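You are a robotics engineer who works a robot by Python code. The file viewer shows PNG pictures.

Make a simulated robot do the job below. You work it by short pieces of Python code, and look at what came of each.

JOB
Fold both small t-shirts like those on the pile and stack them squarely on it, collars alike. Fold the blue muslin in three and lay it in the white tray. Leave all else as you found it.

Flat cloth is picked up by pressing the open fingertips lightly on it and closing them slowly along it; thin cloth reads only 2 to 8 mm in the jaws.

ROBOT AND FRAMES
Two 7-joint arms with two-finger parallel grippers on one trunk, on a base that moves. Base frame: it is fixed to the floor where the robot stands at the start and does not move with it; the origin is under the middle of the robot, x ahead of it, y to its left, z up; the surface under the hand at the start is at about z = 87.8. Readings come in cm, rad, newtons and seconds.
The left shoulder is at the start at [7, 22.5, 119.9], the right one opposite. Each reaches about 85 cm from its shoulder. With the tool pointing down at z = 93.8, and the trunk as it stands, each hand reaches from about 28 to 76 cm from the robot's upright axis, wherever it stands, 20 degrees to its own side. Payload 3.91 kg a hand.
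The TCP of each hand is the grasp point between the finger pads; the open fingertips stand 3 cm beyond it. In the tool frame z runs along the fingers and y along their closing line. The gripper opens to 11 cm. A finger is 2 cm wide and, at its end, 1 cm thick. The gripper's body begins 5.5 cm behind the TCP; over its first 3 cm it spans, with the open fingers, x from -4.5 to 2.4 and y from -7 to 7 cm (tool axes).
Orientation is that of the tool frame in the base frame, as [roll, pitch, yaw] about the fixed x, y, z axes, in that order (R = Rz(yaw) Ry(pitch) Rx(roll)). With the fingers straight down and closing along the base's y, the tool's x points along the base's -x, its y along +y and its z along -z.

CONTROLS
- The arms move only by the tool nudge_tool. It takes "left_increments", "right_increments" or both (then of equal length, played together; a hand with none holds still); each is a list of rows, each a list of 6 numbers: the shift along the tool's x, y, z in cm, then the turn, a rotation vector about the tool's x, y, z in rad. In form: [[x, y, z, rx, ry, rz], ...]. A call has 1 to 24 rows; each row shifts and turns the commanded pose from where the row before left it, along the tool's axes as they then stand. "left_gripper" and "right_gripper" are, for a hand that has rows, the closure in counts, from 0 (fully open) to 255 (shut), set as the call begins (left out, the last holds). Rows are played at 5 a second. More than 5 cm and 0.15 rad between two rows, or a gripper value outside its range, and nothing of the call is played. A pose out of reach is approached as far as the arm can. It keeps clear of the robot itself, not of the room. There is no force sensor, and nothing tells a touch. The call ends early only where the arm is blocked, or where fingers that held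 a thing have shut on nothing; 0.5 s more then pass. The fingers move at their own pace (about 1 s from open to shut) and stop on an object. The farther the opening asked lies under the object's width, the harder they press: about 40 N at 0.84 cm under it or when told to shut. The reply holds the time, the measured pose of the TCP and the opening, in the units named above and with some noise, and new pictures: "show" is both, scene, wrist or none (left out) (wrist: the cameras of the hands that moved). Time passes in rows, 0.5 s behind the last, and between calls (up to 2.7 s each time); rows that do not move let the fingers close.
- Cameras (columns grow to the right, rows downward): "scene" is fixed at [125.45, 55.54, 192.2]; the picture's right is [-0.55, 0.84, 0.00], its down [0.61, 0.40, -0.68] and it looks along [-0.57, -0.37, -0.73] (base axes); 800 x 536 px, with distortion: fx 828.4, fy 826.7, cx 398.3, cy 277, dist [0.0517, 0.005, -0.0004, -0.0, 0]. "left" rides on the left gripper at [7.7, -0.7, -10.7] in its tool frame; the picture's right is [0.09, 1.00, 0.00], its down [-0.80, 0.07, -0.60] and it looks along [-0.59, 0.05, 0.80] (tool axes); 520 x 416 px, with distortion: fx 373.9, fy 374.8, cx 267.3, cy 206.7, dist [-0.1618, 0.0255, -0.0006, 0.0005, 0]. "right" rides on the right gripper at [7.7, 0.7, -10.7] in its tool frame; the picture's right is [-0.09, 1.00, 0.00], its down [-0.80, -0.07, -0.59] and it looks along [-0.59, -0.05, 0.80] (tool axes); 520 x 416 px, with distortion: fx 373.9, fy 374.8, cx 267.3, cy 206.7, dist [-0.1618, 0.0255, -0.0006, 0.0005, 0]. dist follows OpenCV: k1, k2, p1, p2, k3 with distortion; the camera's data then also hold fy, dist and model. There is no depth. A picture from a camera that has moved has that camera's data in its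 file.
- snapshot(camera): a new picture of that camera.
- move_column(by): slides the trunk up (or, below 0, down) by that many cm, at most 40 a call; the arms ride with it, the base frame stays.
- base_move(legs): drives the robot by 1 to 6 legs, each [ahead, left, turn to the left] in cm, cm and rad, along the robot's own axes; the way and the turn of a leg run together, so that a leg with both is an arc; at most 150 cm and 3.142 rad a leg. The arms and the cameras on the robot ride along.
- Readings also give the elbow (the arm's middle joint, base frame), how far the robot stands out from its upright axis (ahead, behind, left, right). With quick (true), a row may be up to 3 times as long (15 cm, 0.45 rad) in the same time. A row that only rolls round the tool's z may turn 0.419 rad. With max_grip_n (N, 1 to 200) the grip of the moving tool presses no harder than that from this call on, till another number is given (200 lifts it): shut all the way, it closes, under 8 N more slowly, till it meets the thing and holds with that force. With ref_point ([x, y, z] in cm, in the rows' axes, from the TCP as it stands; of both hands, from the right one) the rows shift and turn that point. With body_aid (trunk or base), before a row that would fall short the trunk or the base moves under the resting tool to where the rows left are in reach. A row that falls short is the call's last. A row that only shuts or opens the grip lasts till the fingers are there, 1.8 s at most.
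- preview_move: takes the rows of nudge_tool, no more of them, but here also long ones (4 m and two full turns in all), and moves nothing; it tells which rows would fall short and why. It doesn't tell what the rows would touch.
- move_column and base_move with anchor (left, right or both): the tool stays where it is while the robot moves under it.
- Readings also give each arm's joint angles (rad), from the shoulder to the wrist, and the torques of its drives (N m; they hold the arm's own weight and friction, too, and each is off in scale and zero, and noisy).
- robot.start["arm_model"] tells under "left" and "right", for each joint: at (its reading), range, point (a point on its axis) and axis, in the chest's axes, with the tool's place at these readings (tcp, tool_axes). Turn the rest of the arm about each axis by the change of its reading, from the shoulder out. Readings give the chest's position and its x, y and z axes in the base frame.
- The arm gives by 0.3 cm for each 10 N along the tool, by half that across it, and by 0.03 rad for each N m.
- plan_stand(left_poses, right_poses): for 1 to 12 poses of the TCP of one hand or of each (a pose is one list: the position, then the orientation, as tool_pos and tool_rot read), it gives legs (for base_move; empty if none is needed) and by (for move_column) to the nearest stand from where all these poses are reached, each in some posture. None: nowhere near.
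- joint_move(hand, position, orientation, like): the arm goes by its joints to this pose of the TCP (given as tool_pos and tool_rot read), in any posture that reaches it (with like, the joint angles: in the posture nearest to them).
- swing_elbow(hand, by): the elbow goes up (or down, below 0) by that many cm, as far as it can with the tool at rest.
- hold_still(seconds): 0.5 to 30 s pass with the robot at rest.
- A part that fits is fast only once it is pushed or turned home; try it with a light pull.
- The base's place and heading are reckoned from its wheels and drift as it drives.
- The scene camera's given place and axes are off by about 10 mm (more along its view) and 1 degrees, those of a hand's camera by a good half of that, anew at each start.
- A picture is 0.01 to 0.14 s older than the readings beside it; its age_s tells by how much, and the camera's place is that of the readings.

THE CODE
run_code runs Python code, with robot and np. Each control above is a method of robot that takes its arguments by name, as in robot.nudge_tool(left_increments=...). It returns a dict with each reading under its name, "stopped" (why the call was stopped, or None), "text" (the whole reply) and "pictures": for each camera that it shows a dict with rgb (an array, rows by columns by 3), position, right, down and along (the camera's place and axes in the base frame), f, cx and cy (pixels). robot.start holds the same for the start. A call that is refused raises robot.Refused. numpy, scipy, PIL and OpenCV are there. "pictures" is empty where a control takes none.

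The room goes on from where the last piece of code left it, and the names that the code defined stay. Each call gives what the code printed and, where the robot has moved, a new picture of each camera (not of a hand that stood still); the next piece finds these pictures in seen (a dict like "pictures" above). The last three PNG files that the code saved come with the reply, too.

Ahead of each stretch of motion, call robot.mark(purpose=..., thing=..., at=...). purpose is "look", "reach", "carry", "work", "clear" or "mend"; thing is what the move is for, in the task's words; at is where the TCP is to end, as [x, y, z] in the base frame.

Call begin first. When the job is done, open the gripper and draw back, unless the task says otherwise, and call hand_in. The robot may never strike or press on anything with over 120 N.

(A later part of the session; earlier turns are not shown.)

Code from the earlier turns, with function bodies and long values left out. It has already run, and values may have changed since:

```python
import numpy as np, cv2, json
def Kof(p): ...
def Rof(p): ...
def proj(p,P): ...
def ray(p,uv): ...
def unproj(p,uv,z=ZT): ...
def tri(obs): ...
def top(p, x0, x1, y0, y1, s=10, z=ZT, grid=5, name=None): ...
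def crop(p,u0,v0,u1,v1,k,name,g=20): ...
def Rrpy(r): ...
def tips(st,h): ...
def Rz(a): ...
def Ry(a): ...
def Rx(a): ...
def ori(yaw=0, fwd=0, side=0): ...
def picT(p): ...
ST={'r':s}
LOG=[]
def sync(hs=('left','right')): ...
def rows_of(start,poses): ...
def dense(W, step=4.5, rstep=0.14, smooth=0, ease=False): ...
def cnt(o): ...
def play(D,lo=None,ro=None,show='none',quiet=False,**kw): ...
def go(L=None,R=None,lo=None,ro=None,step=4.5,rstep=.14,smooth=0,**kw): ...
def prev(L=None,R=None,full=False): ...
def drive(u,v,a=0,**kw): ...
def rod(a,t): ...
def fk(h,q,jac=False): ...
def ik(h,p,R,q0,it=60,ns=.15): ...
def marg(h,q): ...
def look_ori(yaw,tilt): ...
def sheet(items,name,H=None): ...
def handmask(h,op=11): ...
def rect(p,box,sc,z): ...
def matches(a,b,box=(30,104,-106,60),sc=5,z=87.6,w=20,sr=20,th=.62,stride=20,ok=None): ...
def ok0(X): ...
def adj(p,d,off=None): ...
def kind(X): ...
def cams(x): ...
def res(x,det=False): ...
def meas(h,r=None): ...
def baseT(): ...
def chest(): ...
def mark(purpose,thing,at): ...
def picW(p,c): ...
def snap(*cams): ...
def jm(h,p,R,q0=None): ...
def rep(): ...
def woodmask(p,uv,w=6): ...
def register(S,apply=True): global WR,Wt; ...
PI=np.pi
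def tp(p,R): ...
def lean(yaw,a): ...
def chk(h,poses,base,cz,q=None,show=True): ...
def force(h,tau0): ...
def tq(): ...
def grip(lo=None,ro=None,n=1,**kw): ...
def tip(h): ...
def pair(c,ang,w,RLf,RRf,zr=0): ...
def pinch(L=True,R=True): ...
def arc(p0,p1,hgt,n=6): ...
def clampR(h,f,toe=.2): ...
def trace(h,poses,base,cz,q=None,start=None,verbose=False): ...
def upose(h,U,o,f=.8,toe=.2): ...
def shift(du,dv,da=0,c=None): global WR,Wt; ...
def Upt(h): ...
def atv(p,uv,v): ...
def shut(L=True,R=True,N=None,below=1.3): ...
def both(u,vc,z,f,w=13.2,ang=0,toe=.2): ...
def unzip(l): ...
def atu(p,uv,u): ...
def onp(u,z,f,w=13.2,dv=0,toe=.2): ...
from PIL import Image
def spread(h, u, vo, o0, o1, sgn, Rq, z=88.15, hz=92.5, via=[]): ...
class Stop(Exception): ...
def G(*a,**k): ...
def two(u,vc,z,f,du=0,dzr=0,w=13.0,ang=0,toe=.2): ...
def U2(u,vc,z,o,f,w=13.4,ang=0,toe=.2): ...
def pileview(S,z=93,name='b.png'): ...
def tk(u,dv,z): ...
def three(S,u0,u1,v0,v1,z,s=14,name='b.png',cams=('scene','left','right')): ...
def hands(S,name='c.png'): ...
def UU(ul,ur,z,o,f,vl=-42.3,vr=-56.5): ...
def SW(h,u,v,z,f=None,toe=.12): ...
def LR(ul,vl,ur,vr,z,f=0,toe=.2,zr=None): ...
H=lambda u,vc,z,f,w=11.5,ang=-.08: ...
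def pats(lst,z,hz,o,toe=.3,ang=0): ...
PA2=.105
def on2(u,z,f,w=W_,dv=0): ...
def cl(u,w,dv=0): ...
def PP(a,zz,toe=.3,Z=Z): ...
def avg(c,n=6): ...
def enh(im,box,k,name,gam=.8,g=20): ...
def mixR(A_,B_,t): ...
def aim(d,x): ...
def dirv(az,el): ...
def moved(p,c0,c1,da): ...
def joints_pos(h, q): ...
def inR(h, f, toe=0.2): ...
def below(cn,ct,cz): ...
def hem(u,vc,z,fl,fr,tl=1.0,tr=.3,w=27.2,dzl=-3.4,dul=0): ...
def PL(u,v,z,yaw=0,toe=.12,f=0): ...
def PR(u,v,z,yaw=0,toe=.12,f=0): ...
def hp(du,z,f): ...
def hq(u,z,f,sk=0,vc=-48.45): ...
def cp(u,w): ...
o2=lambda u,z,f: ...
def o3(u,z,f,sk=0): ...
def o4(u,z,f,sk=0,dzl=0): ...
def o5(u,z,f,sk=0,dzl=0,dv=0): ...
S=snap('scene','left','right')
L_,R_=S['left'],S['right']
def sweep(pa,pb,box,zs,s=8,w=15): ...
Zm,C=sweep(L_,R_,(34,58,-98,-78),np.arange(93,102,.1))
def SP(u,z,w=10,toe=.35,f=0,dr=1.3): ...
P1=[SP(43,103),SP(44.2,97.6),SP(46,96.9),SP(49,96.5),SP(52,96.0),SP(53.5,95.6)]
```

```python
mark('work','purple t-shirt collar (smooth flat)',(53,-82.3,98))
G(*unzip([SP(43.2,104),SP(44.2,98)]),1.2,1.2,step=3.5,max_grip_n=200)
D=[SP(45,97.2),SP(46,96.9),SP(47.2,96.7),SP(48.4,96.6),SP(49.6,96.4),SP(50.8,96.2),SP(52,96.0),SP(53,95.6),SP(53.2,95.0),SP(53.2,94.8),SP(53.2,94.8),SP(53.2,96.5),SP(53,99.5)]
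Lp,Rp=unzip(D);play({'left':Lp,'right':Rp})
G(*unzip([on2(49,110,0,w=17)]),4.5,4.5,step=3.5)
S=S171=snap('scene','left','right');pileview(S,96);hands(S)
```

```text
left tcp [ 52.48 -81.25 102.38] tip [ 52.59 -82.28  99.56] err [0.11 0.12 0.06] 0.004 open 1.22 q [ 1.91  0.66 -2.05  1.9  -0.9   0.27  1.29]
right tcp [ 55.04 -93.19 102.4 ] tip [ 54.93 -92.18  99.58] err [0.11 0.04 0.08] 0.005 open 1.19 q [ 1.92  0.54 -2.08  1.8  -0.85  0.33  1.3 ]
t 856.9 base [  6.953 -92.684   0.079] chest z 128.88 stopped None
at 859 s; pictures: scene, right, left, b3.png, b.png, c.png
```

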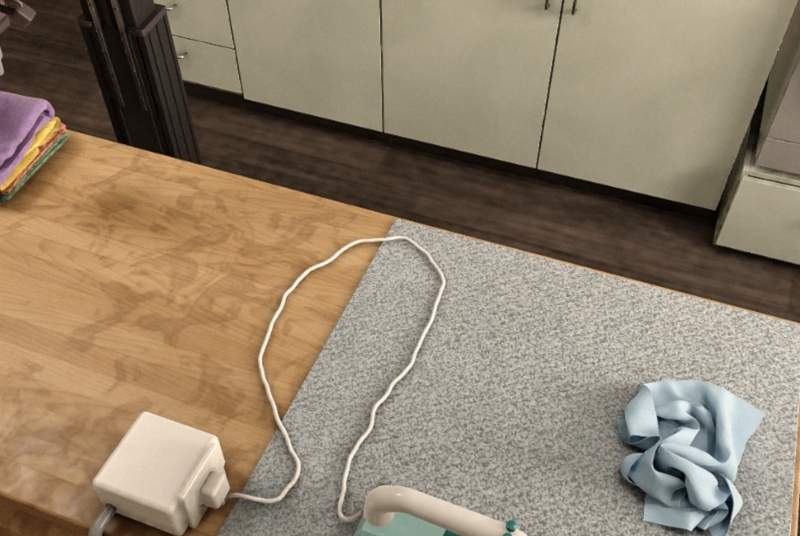

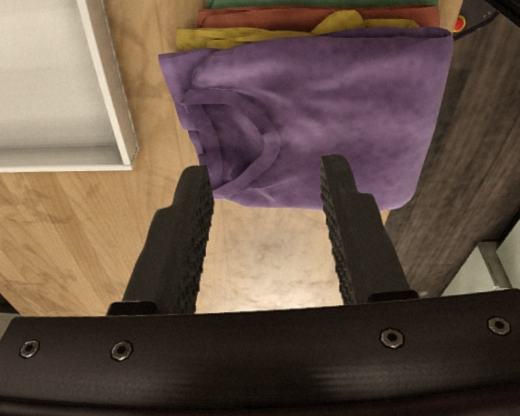

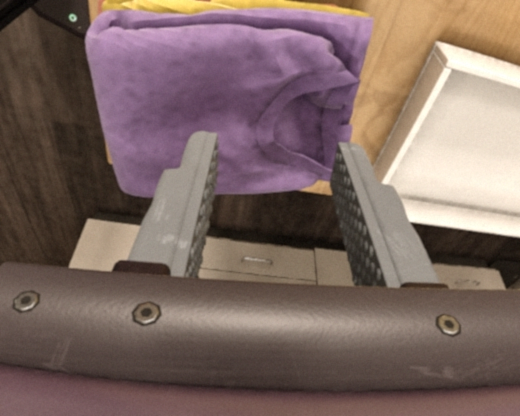

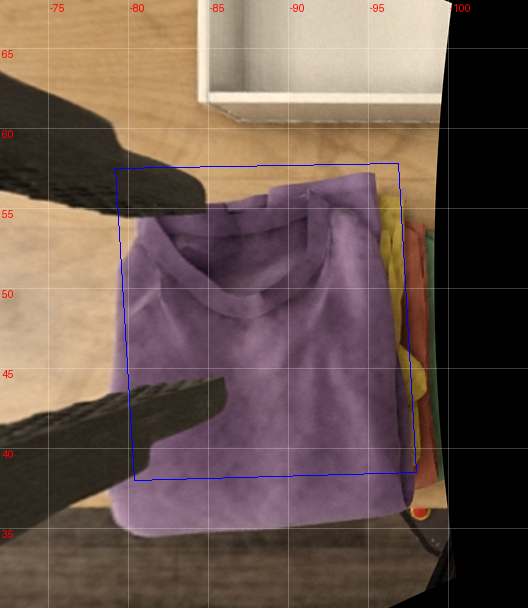

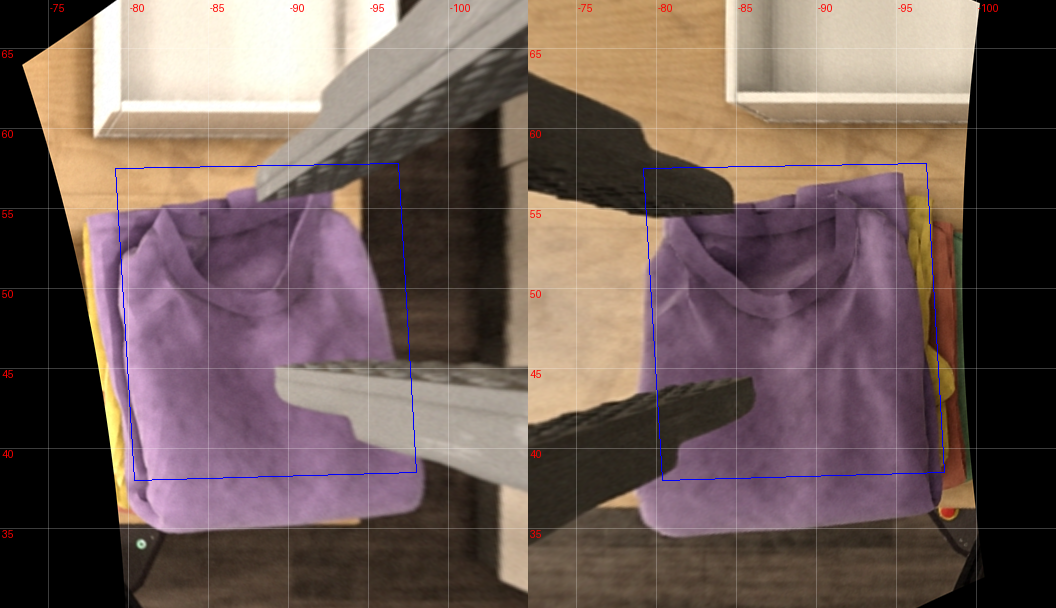

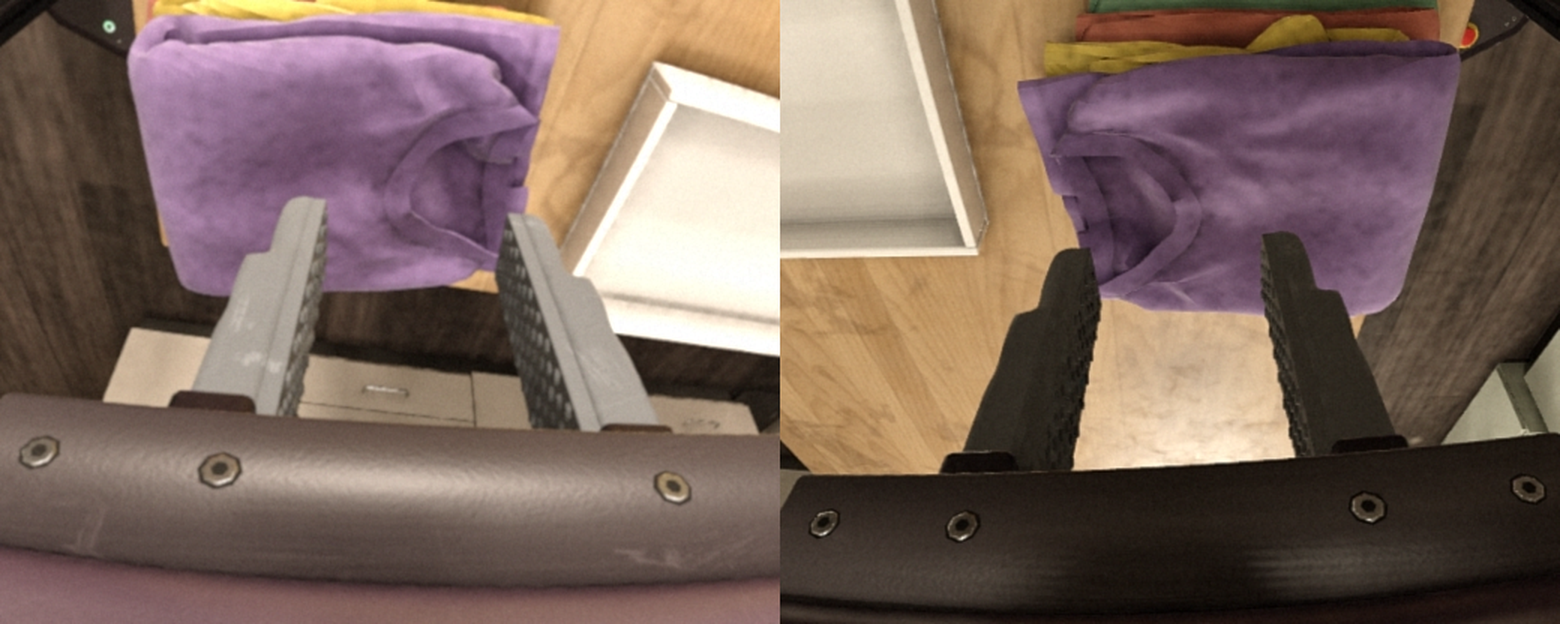

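```python
mark('work','purple t-shirt (pat the fold flat)',(37,-83.5,98))
r=prev(*unzip([PP(cl(43,11),99.5,Z=Rz(PA2)),PP(cl(37.6,11),94.8,Z=Rz(PA2))]))
if 'every row' in r['text']:
    pats([cl(43.5,11),cl(37.8,11)],94.8,99.6,2.4,toe=.3,ang=PA2)
    G(*unzip([on2(44,111,0,w=19)]),5,5,step=3.5)
    S=S172=snap('scene','left','right');pileview(S,96);hands(S);enh(avg('scene'),(0,70,160,220),6,'a.png')
```

```text
every row is in reach
at 866 s; pictures: scene, right, left, b.png, c.png, a.png
```

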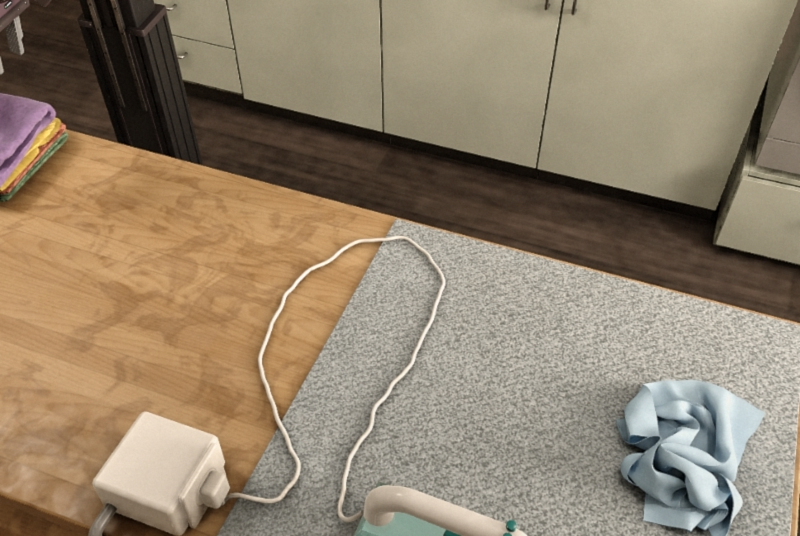

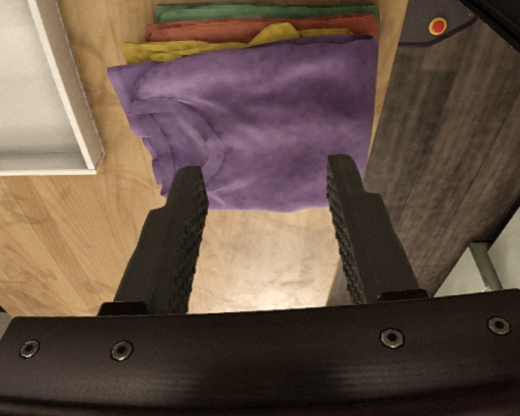

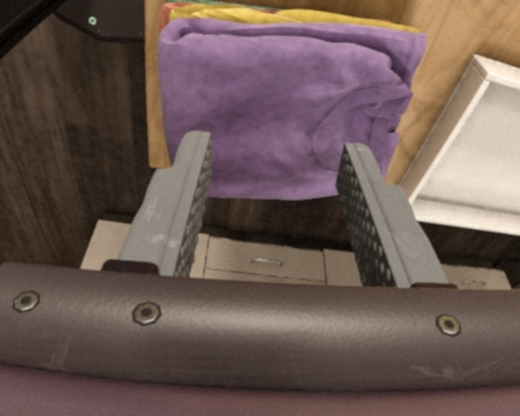

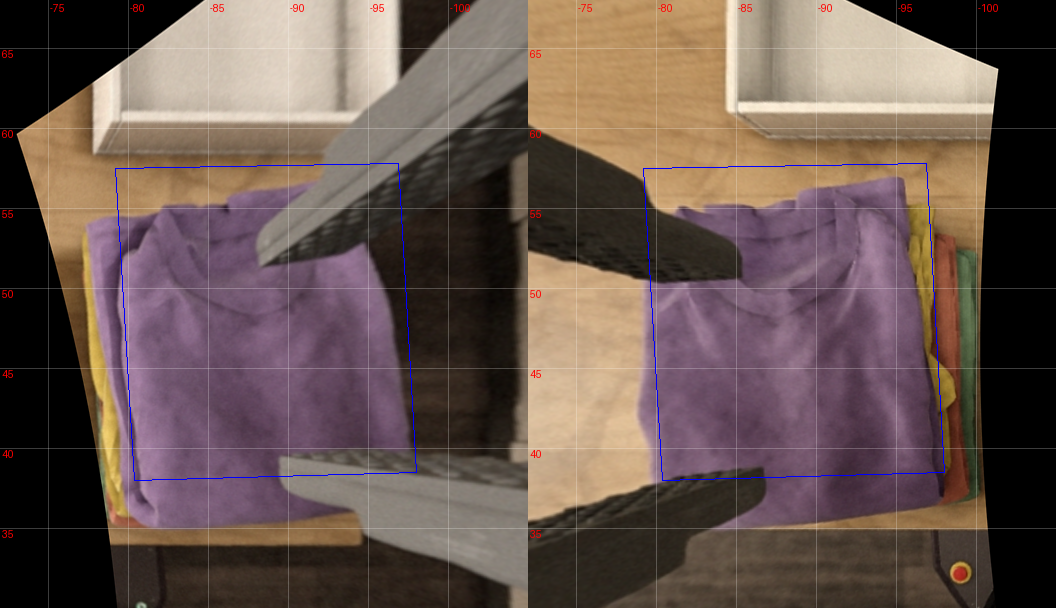

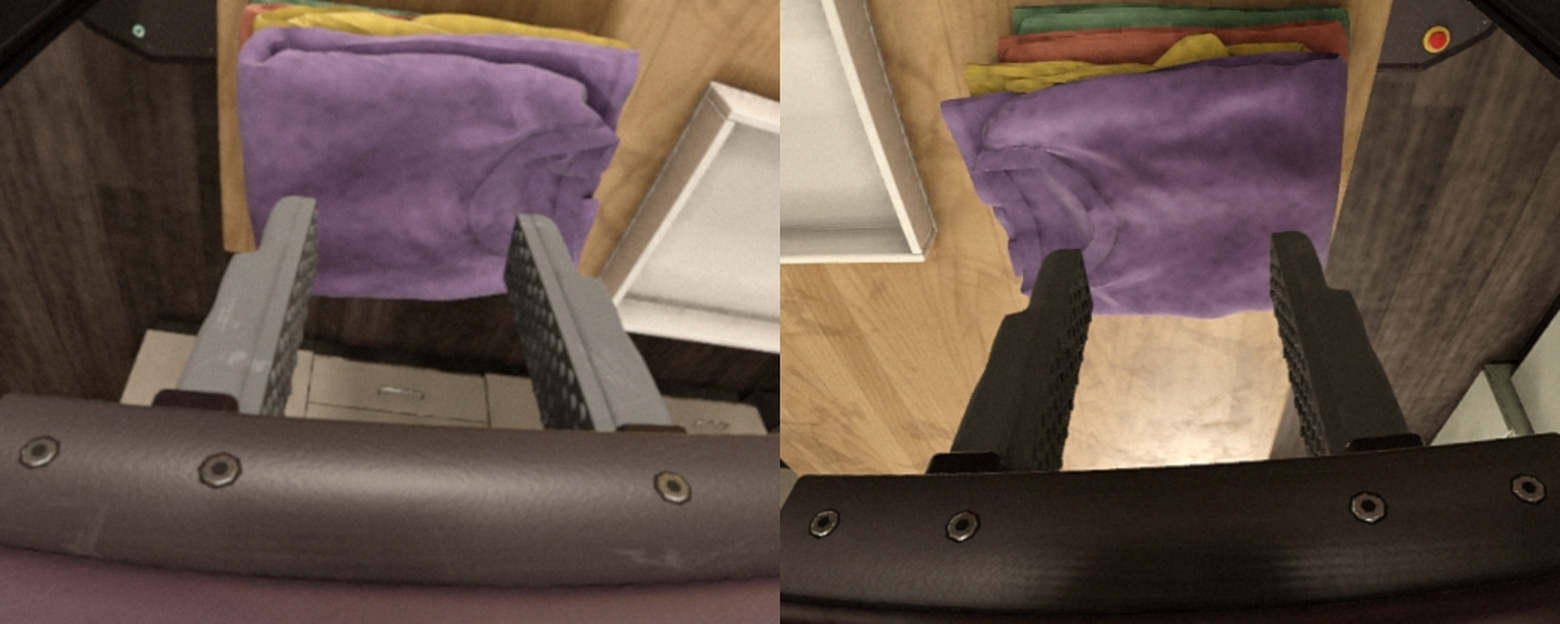

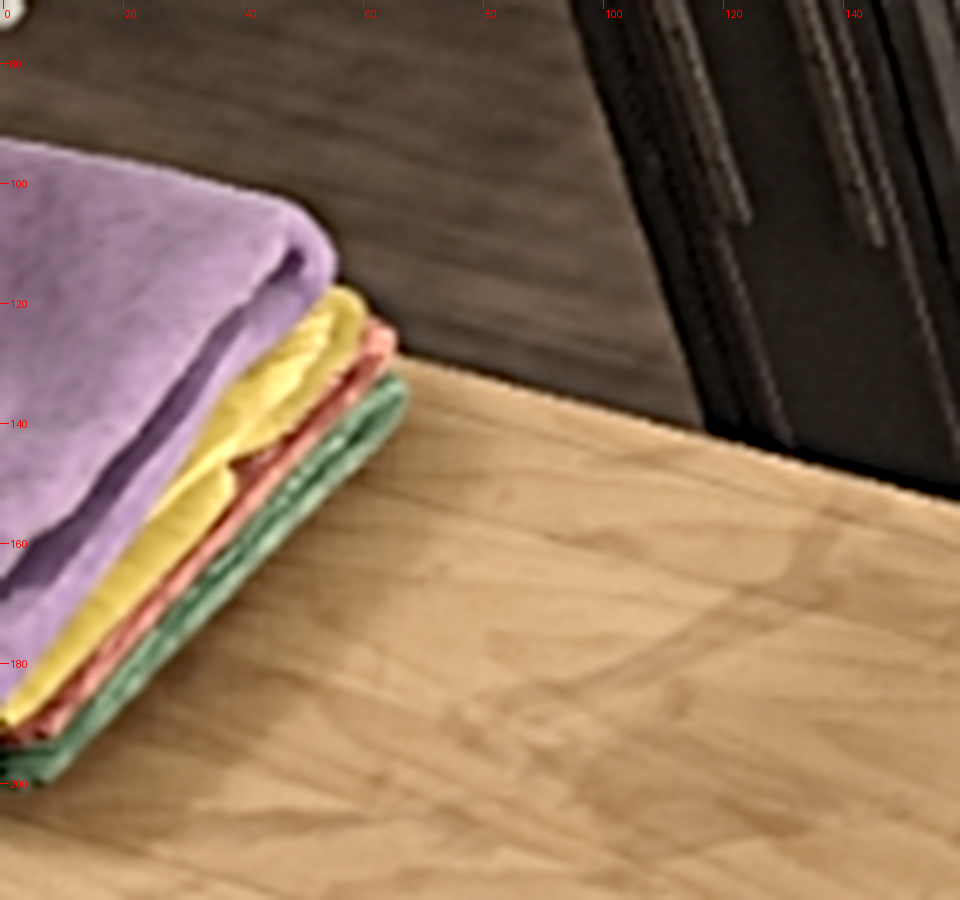

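```python
im=avg('scene',12)
enh(im,(600,365,780,536),6,'a.png',gam=1.1)
top(S['scene'],40,82,25,62,s=22,z=89,name='b.png')
print(len(LOG)); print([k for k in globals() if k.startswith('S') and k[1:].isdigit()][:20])
```

```text
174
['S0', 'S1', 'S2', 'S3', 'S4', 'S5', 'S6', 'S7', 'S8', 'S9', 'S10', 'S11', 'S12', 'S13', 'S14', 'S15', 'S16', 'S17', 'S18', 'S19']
at 866 s; pictures: a.png, b.png
```

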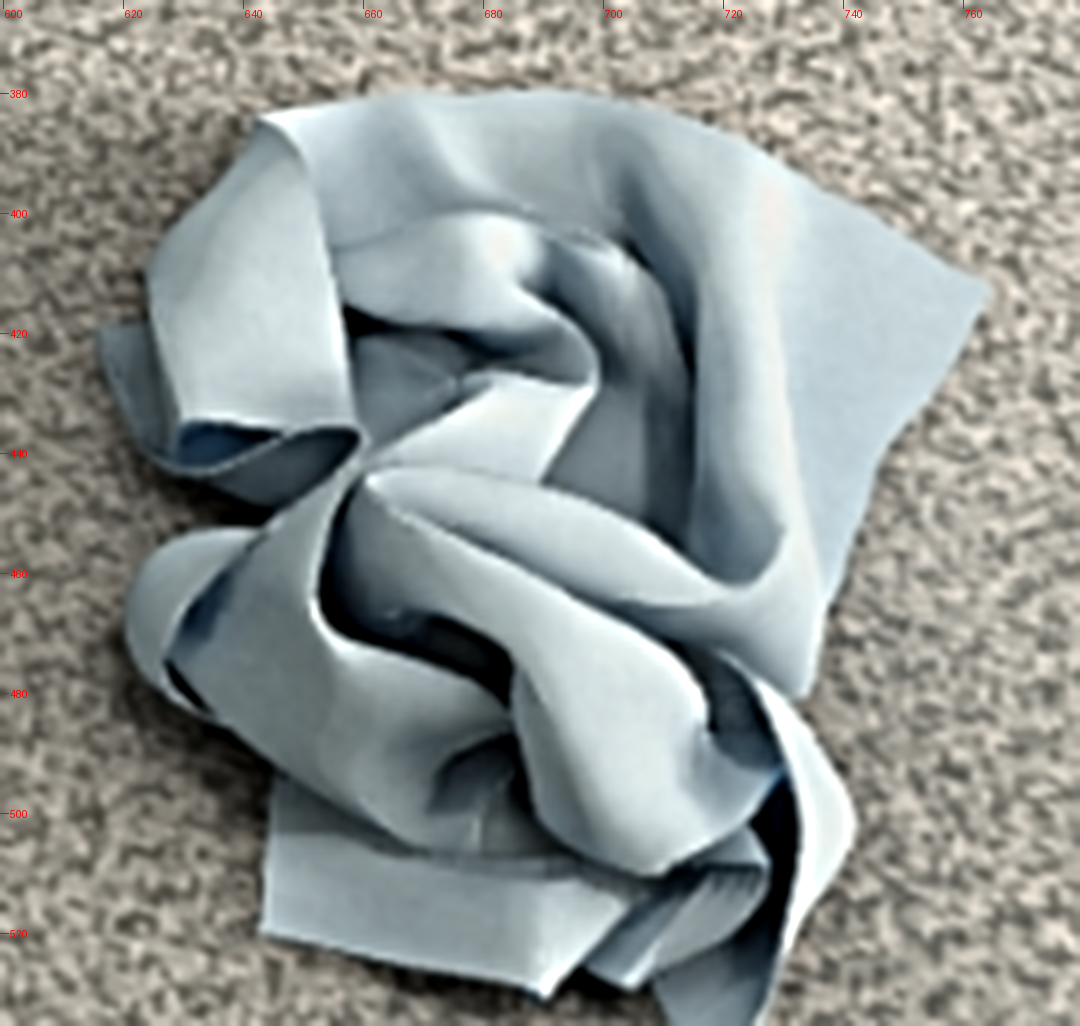

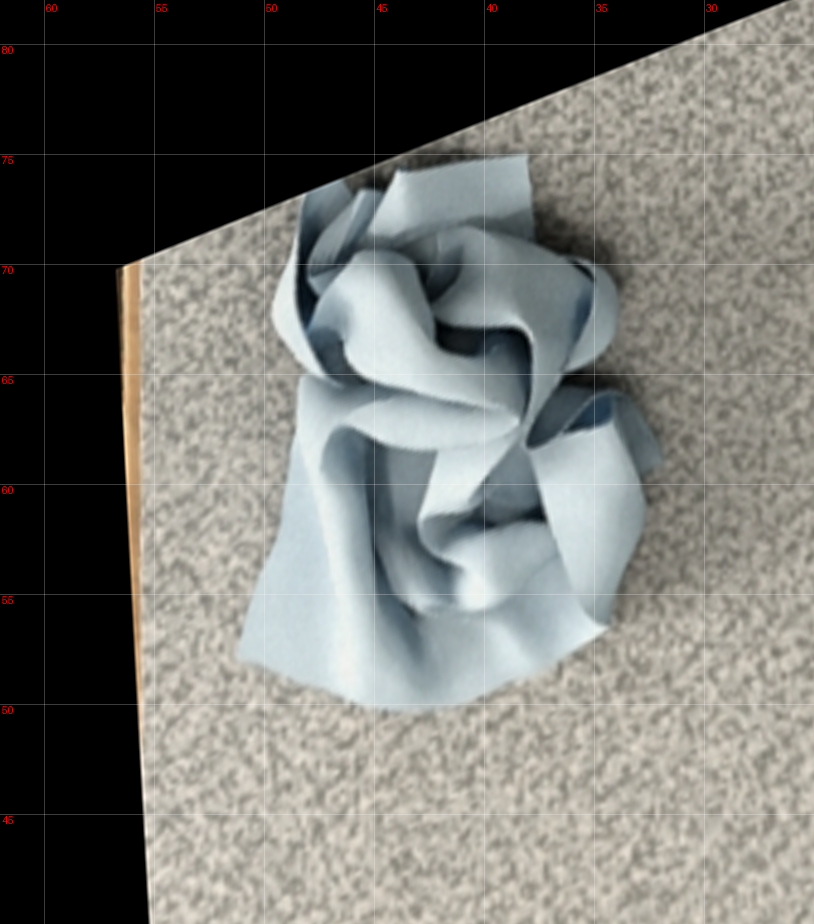

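```python
mark('mend','pile (nudge back to its place)',(31,-89.5,100))
drive(-6,-70,0)
RP=lambda u,v,z,ang,a=.28: tp((u,v,z),lean(-PI+ang,a))
r=prev(None,[RP(30,-88,101,.1),RP(31.8,-89.5,88.5,.1),RP(37,-89.2,88.5,.06)])
trace('right',[RP(30,-88,101,.1),RP(31.8,-89.5,88.5,.1),RP(37,-89.2,88.5,.06)],baseT(),129)
```

```text
left tcp [ 30.85 -57.93 114.01] tip [ 30.87 -58.53 111.07] err [0. 0. 0.] 0.0 open 5.0 q [ 2.26  0.82 -1.92  2.26 -1.19  0.48  1.52]
right tcp [ 31.47 -78.06 114.02] tip [ 31.45 -77.47 111.08] err [0. 0. 0.] 0.0 open 5.0 q [ 2.27  0.72 -1.94  2.22 -1.13  0.49  1.53]
t 868.1 base [ -5.859 -69.856   0.013] chest z 128.95 stopped None
every row is in reach
right X1(j4) 0.26(j4) 0.42(j5)
at 868 s; pictures: scene, right, left
```

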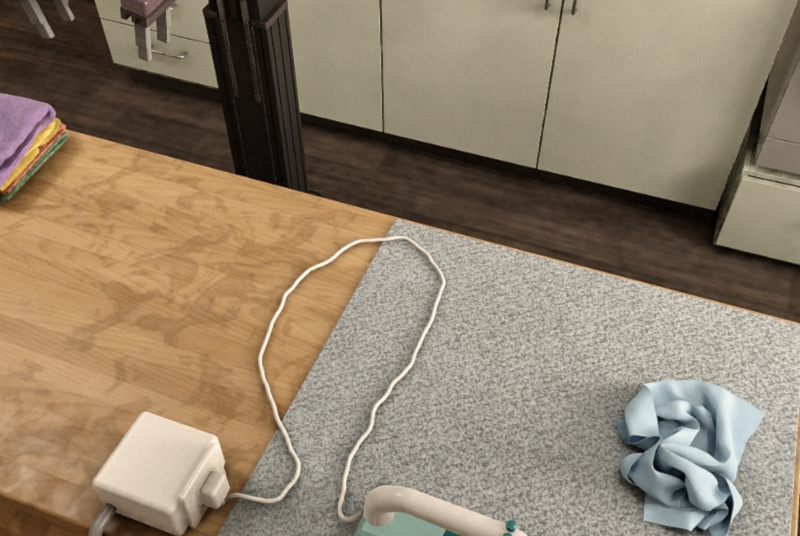

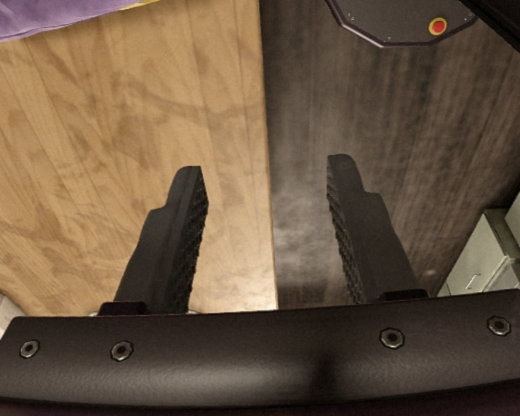

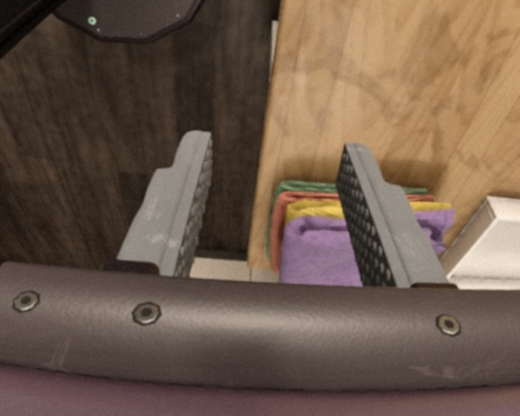

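```python
S=snap('left','right');register(S)
G(None,[RP(31,-86,100,.0,.15),RP(30.8,-89.5,92.5,.1,.25)],None,9,step=3.5,smooth=1)
rep()
S=S173=snap('scene','right');register(S,apply=False)
top(S['right'],24,48,-104,-74,s=24,z=89,name='b.png')
```

```text
register: n 70 of 97 at [ 38. -63.] spread [ 2. 13.] shift [-0.15  0.31] turn 0.0056
left tcp [ 30.74 -57.87 113.99] tip [ 30.76 -58.46 111.05] err [ 0.07 -0.21 -0.02] 0.003 open 5.0 q [ 2.26  0.82 -1.92  2.25 -1.19  0.48  1.52]
right tcp [ 30.24 -89.75  95.39] tip [ 30.98 -89.67  92.48] err [ 0.18 -0.18 -0.02] 0.004 open 8.98 q [ 1.8   1.04 -2.17  2.35 -1.09 -0.42 -0.44]
t 872.0 base [ -5.965 -69.787   0.017] chest z 128.92 stopped None
too few matches 0
at 872 s; pictures: scene, right, b.png
```

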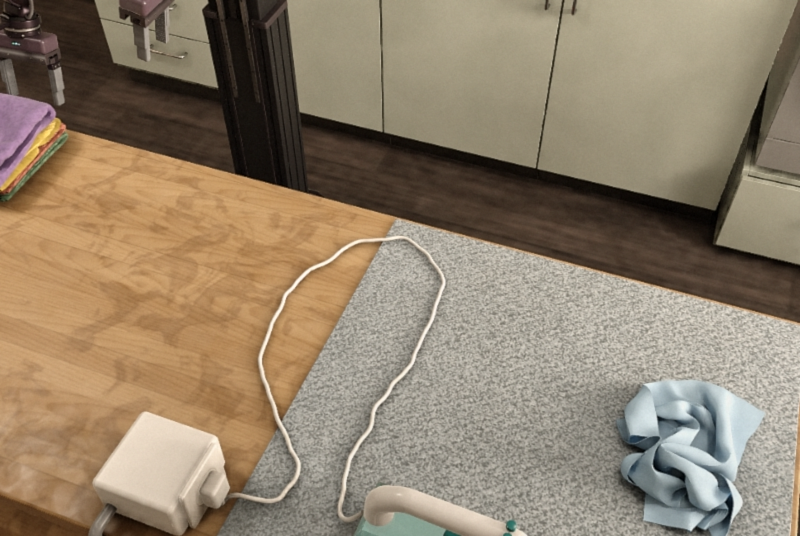

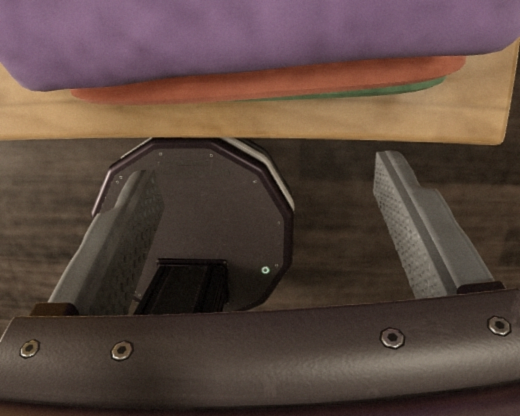

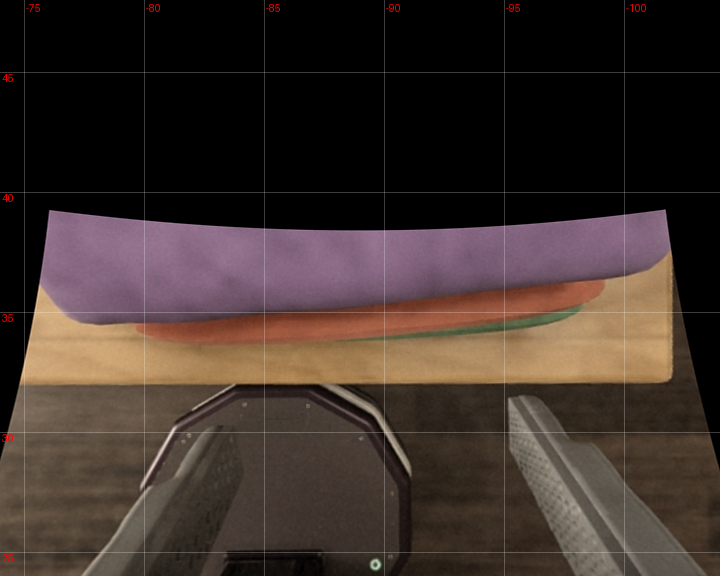

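```python
print(unproj(S['scene'],[(58,146),(67.5,136)],89).round(1))
mark('mend','pile (nudge back to its place)',(35.4,-89.2,91.4))
D=[RP(31.3,-89.5,90,.07,.25),RP(32.0,-89.5,88.6,.06,.25)]+[RP(u,-89.5+(u-32)*.05,88.55,.06-(u-32)*.005,.25) for u in np.linspace(32.6,36.2,7)]+[RP(36.2,-89.3,88.55,.04,.25),RP(35.2,-89.3,88.8,.04,.25),RP(33.8,-89.3,91.5,.04,.25),RP(33,-89.3,95.5,.04,.22),RP(33.5,-89.3,100,.04,.15)]
play({'right':D})
S=S174=snap('scene','right','left');enh(avg('scene'),(0,70,160,220),6,'a.png')
top(S['right'],24,54,-104,-74,s=20,z=90,name='b.png')
```

```text
[[ 38.3 -80.4  89. ]
 [ 35.  -80.6  89. ]]
left tcp [ 30.79 -57.81 113.95] tip [ 30.8  -58.4  111.01] err [ 0.11 -0.16 -0.06] 0.003 open 5.0 q [ 2.26  0.82 -1.92  2.25 -1.19  0.48  1.51]
right tcp [ 33.15 -89.44 102.91] tip [ 33.61 -89.42  99.95] err [ 0.1  -0.13 -0.06] 0.005 open 8.98 q [ 1.96  0.99 -2.    2.29 -1.31 -0.05 -0.33]
t 875.3 base [ -5.963 -69.777   0.017] chest z 128.95 stopped None
at 875 s; pictures: scene, right, a.png, b.png
```

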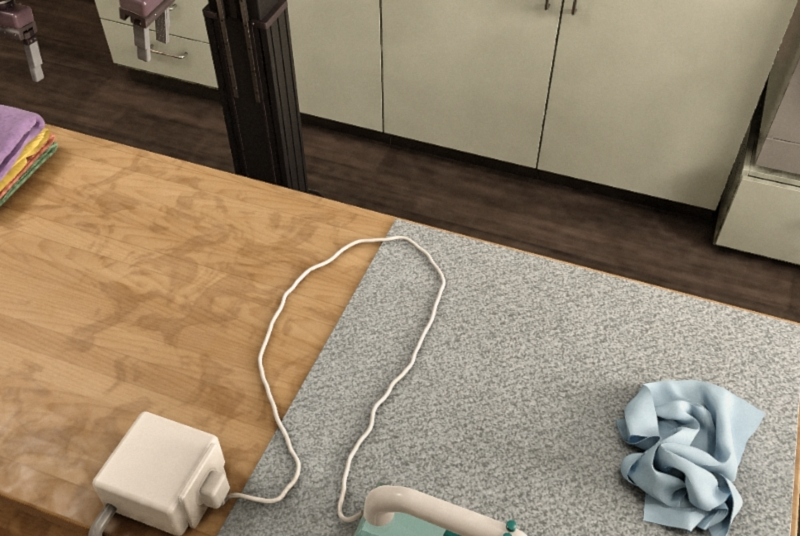

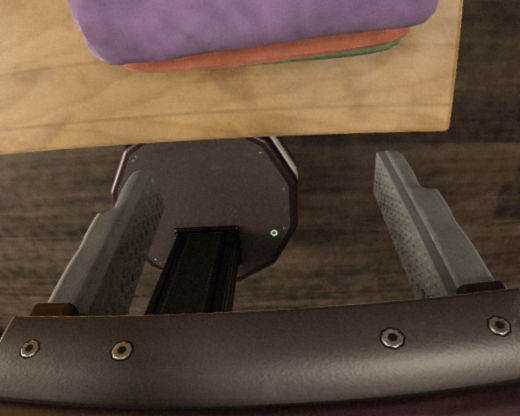

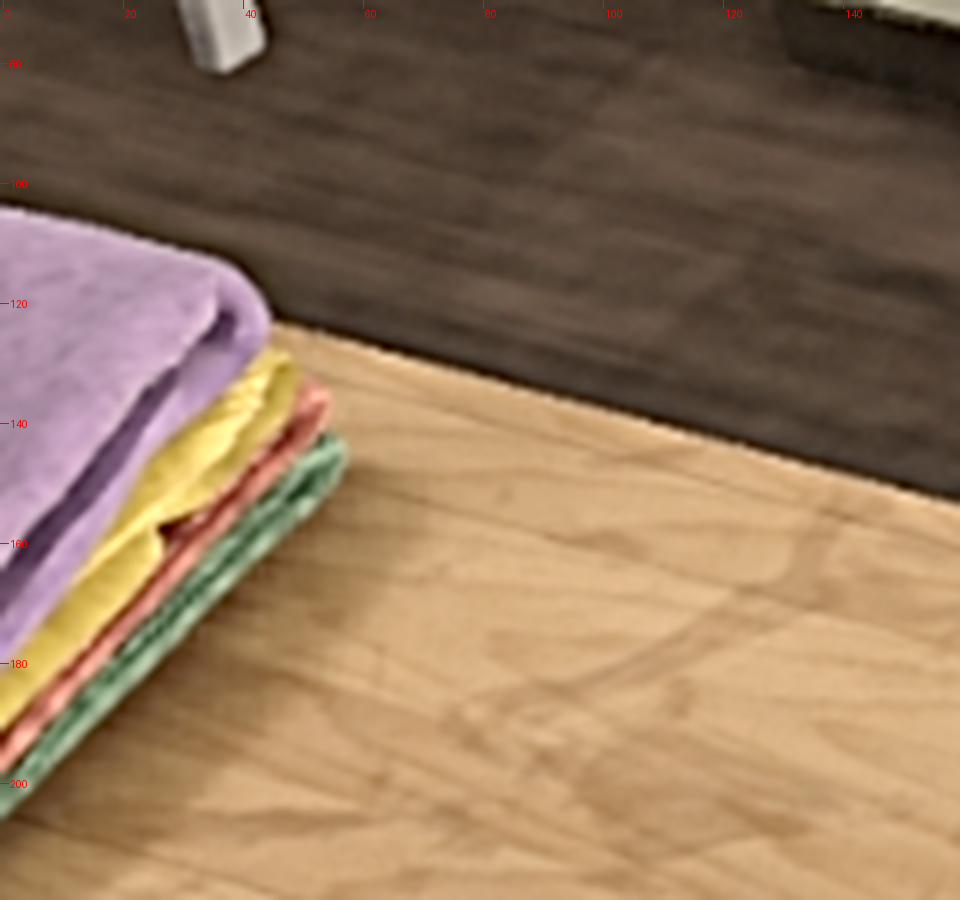

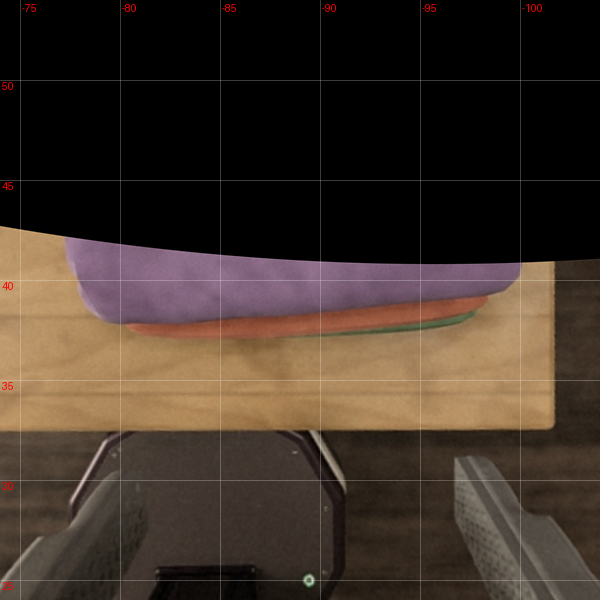

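```python
sc=S['scene']
print(unproj(sc,[(715,245),(800,265),(715,212),(240,95),(130,68)],0).round(0))
print(ST['r']['text'][-900:])
# earlier hand pictures that saw the muslin / left end
c=[]
for i,o in enumerate(LOG):
    for h in('left','right'):
        if h in o and isinstance(o[h],dict) and 'position' in o[h]:
            uv=proj(o[h],[(60,42,90),(50,70,90)])
            ok=[(20<a<500 and 10<b<290) for a,b in uv]
            if any(ok): c.append((i,h,ok,np.linalg.norm(o[h]['position']-[60,42,90]).round(0),o[h]['position'].round(0)))
for x in c[:60]: print(x)
```

```text
[[ -79.   53.    0.]
 [ -79.   78.    0.]
 [ -95.   51.    0.]
 [ -96. -129.    0.]
 [ -96. -178.    0.]]
clock: 875.3
left_tool_pos: [42.35, -48.17, 113.95]
left_tool_rot: [-3.14, 0.199, 1.871]
left_opening: 5.0
left_joint angles: [2.258, 0.815, -1.916, 2.253, -1.19, 0.483, 1.513]
left_joint torques: [12.74, -1.1, 6.89, -3.56, 0.19, 0.08, 0.04]
left_elbow: [21.3, -21.1, 142.4]
right_tool_pos: [52.92, -78.08, 102.91]
right_tool_rot: [-3.14, -0.154, 0.307]
right_opening: 8.98
right_joint angles: [1.962, 0.988, -1.998, 2.288, -1.307, -0.052, -0.33]
right_joint torques: [11.44, -2.39, 6.87, -0.59, 0.06, -0.11, -0.13]
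right_elbow: [45.8, -107.3, 135.1]
right joints allow a turn about the tool's z of: [3.316, -2.618]
trunk travel left (down, up): [-78.5, 15.5]
robot x, y, heading: [10.02, -69.35, 0.282]
stands out: [47.0, 26.0, 50.0, 54.0]
chest position: [10.24, -69.09, 128.95]
chest axes: [[0.9606, 0.278, -0.0037], [-0.278, 0.9606, -0.0001], [0.0035, 0.0011, 1.0]]
(0, 'left', [np.True_, np.False_], np.float64(33.0), array([ 40.,  34., 115.]))
(110, 'right', [np.True_, np.False_], np.float64(61.0), array([ 45.,  -6., 125.]))
(111, 'right', [np.True_, np.False_], np.float64(75.0), array([ 43.,   9., 155.]))
(112, 'right', [np.True_, np.False_], np.float64(75.0), array([ 43.,   9., 155.]))
(113, 'right', [np.True_, np.False_], np.float64(74.0), array([ 44.,   6., 153.]))
(114, 'right', [np.True_, np.False_], np.float64(74.0), array([ 44.,   6., 153.]))
(115, 'right', [np.True_, np.False_], np.float64(74.0), array([ 44.,   6., 153.]))
(117, 'right', [np.True_, np.False_], np.float64(74.0), array([ 44.,   6., 153.]))
(118, 'right', [np.False_, np.True_], np.float64(70.0), array([ 49., -21., 120.]))
(119, 'right', [np.False_, np.True_], np.float64(70.0), array([ 49., -21., 120.]))
(120, 'right', [np.True_, np.True_], np.float64(61.0), array([ 48., -12., 114.]))
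at 875 s; pictures: none, as the robot has not moved
```

```python
Image.fromarray(LOG[0]['left']['rgb']).resize((1040,832),Image.LANCZOS).save('a.png')
Image.fromarray(np.hstack([LOG[i]['right']['rgb'] for i in (110,111,120)])).save('b.png')
print(LOG[0]['left']['position'],LOG[0]['left']['along'],LOG[0]['left']['right'])
for i in (110,111,120): print(LOG[i]['right']['position'].round(0),LOG[i]['right']['along'].round(2),LOG[i]['right']['right'].round(2))
```

```text
[ 40.31210274  34.09449476 115.31      ] [ 0.58935404 -0.07506545 -0.8043    ] [0.12693224 0.99185542 0.0004    ]
[ 45.  -6. 125.] [ 0.04  0.73 -0.68] [-1.    0.08  0.02]
[ 43.   9. 155.] [ 0.28  0.05 -0.96] [-0.06 -1.   -0.07]
[ 48. -12. 114.] [ 0.28  0.91 -0.32] [ 0.94 -0.32 -0.09]
at 875 s; pictures: a.png, b.png
```

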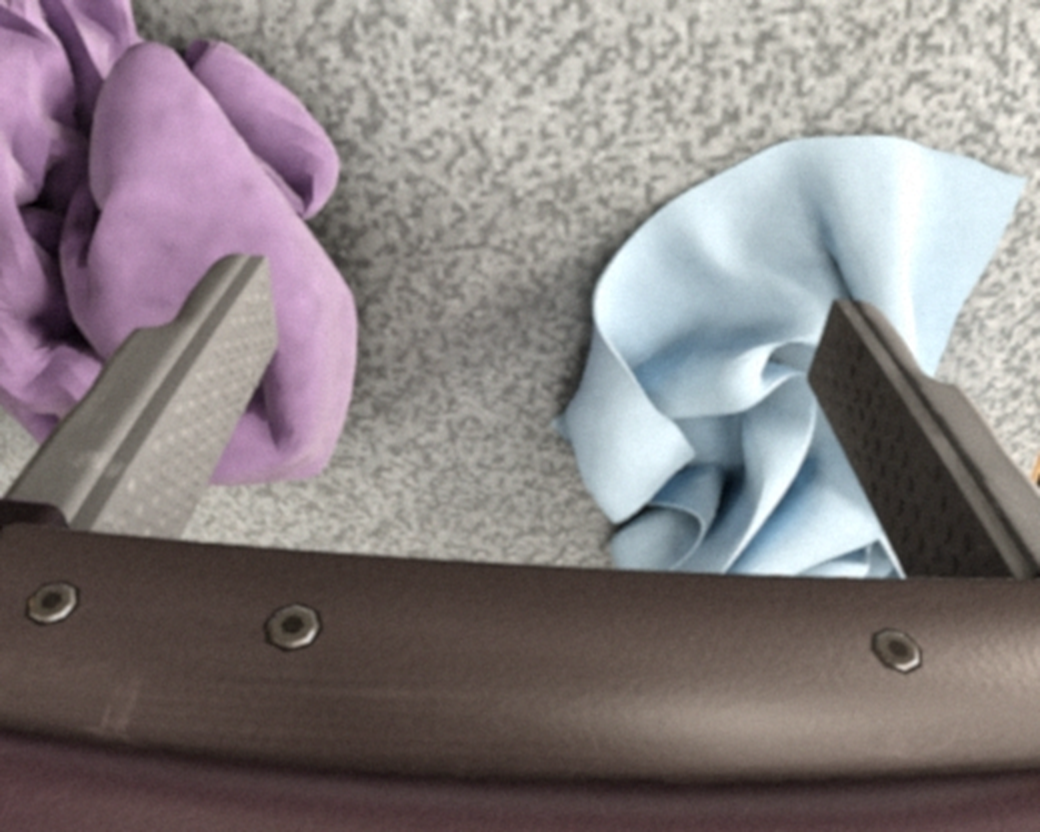

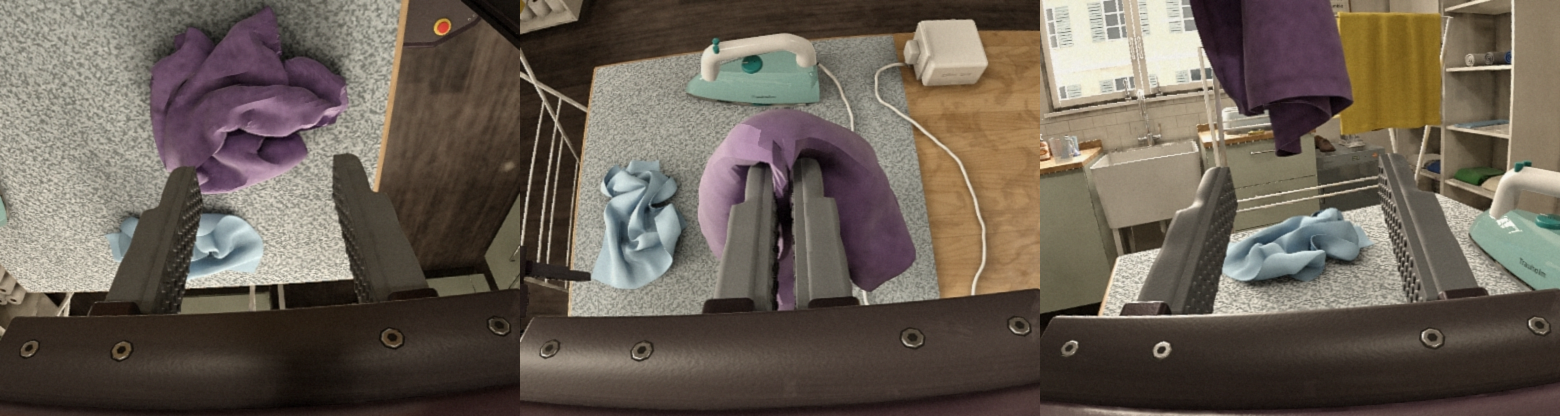

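```python
l0=LOG[0]['left']
for n,a,b in [('A',(512,90),(764,412)),('B1',(346,227.5),(659,437)),('B2',(346,227.5),(646,436)),('bend',(297,150),(645,384)),('foldend',(308,260),(630,437)),('tip',(277,213),(616,420))]:
    X,e=tri([(l0,a),(sc,b)]);print(n,X.round(1),np.round(e,2))
# post
def plane(p,a,b): 
    d=ray(p,[a,b]);n=np.cross(d[0],d[1]);return n/np.linalg.norm(n),p['position']
for z in (60,87,110):
  print(z,unproj(LOG[111]['right'],[(5,268),(68,275)],z).round(0))
d1=ray(LOG[120]['right'],(180,160))[0];d2=ray(LOG[110]['right'],(283,300))[0];d3=ray(LOG[111]['right'],(40,272))[0]
for p,d in((LOG[120]['right'],d1),(LOG[110]['right'],d2),(LOG[111]['right'],d3)):
    print([ (p['position']+d*(v-p['position'][1])/d[1]).round(0) for v in (65,75,85)])
enh(l0['rgb'],(260,50,520,300),4,'a.png',gam=1.3)
enh(LOG[111]['right']['rgb'],(50,140,190,300),6,'b.png',gam=1.1)
enh(LOG[120]['right']['rgb'],(170,190,350,300),6,'c.png',gam=1.1)
```

```text
A [51.3 51.7 88.3] [0.4 0.4]
B1 [62.2 38.2 89.7] [0.23 0.23]
B2 [62.4 37.3 89.5] [1.08 1.08]
bend [54.  34.6 89.8] [0.03 0.03]
foldend [64.6 34.4 91. ] [0.31 0.31]
tip [60.8 32.2 88.5] [0.22 0.22]
60 [[58. 93. 60.]
 [56. 71. 60.]]
87 [[54. 69. 87.]
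 [52. 53. 87.]]
110 [[ 50.  49. 110.]
 [ 49.  38. 110.]]
[array([ 54.,  65., 101.]), array([55., 75., 99.]), array([55., 85., 98.])]
[array([47., 65., 87.]), array([47., 75., 81.]), array([47., 85., 76.])]
[array([54., 65., 80.]), array([56., 75., 67.]), array([58., 85., 54.])]
at 875 s; pictures: a.png, b.png, c.png
```

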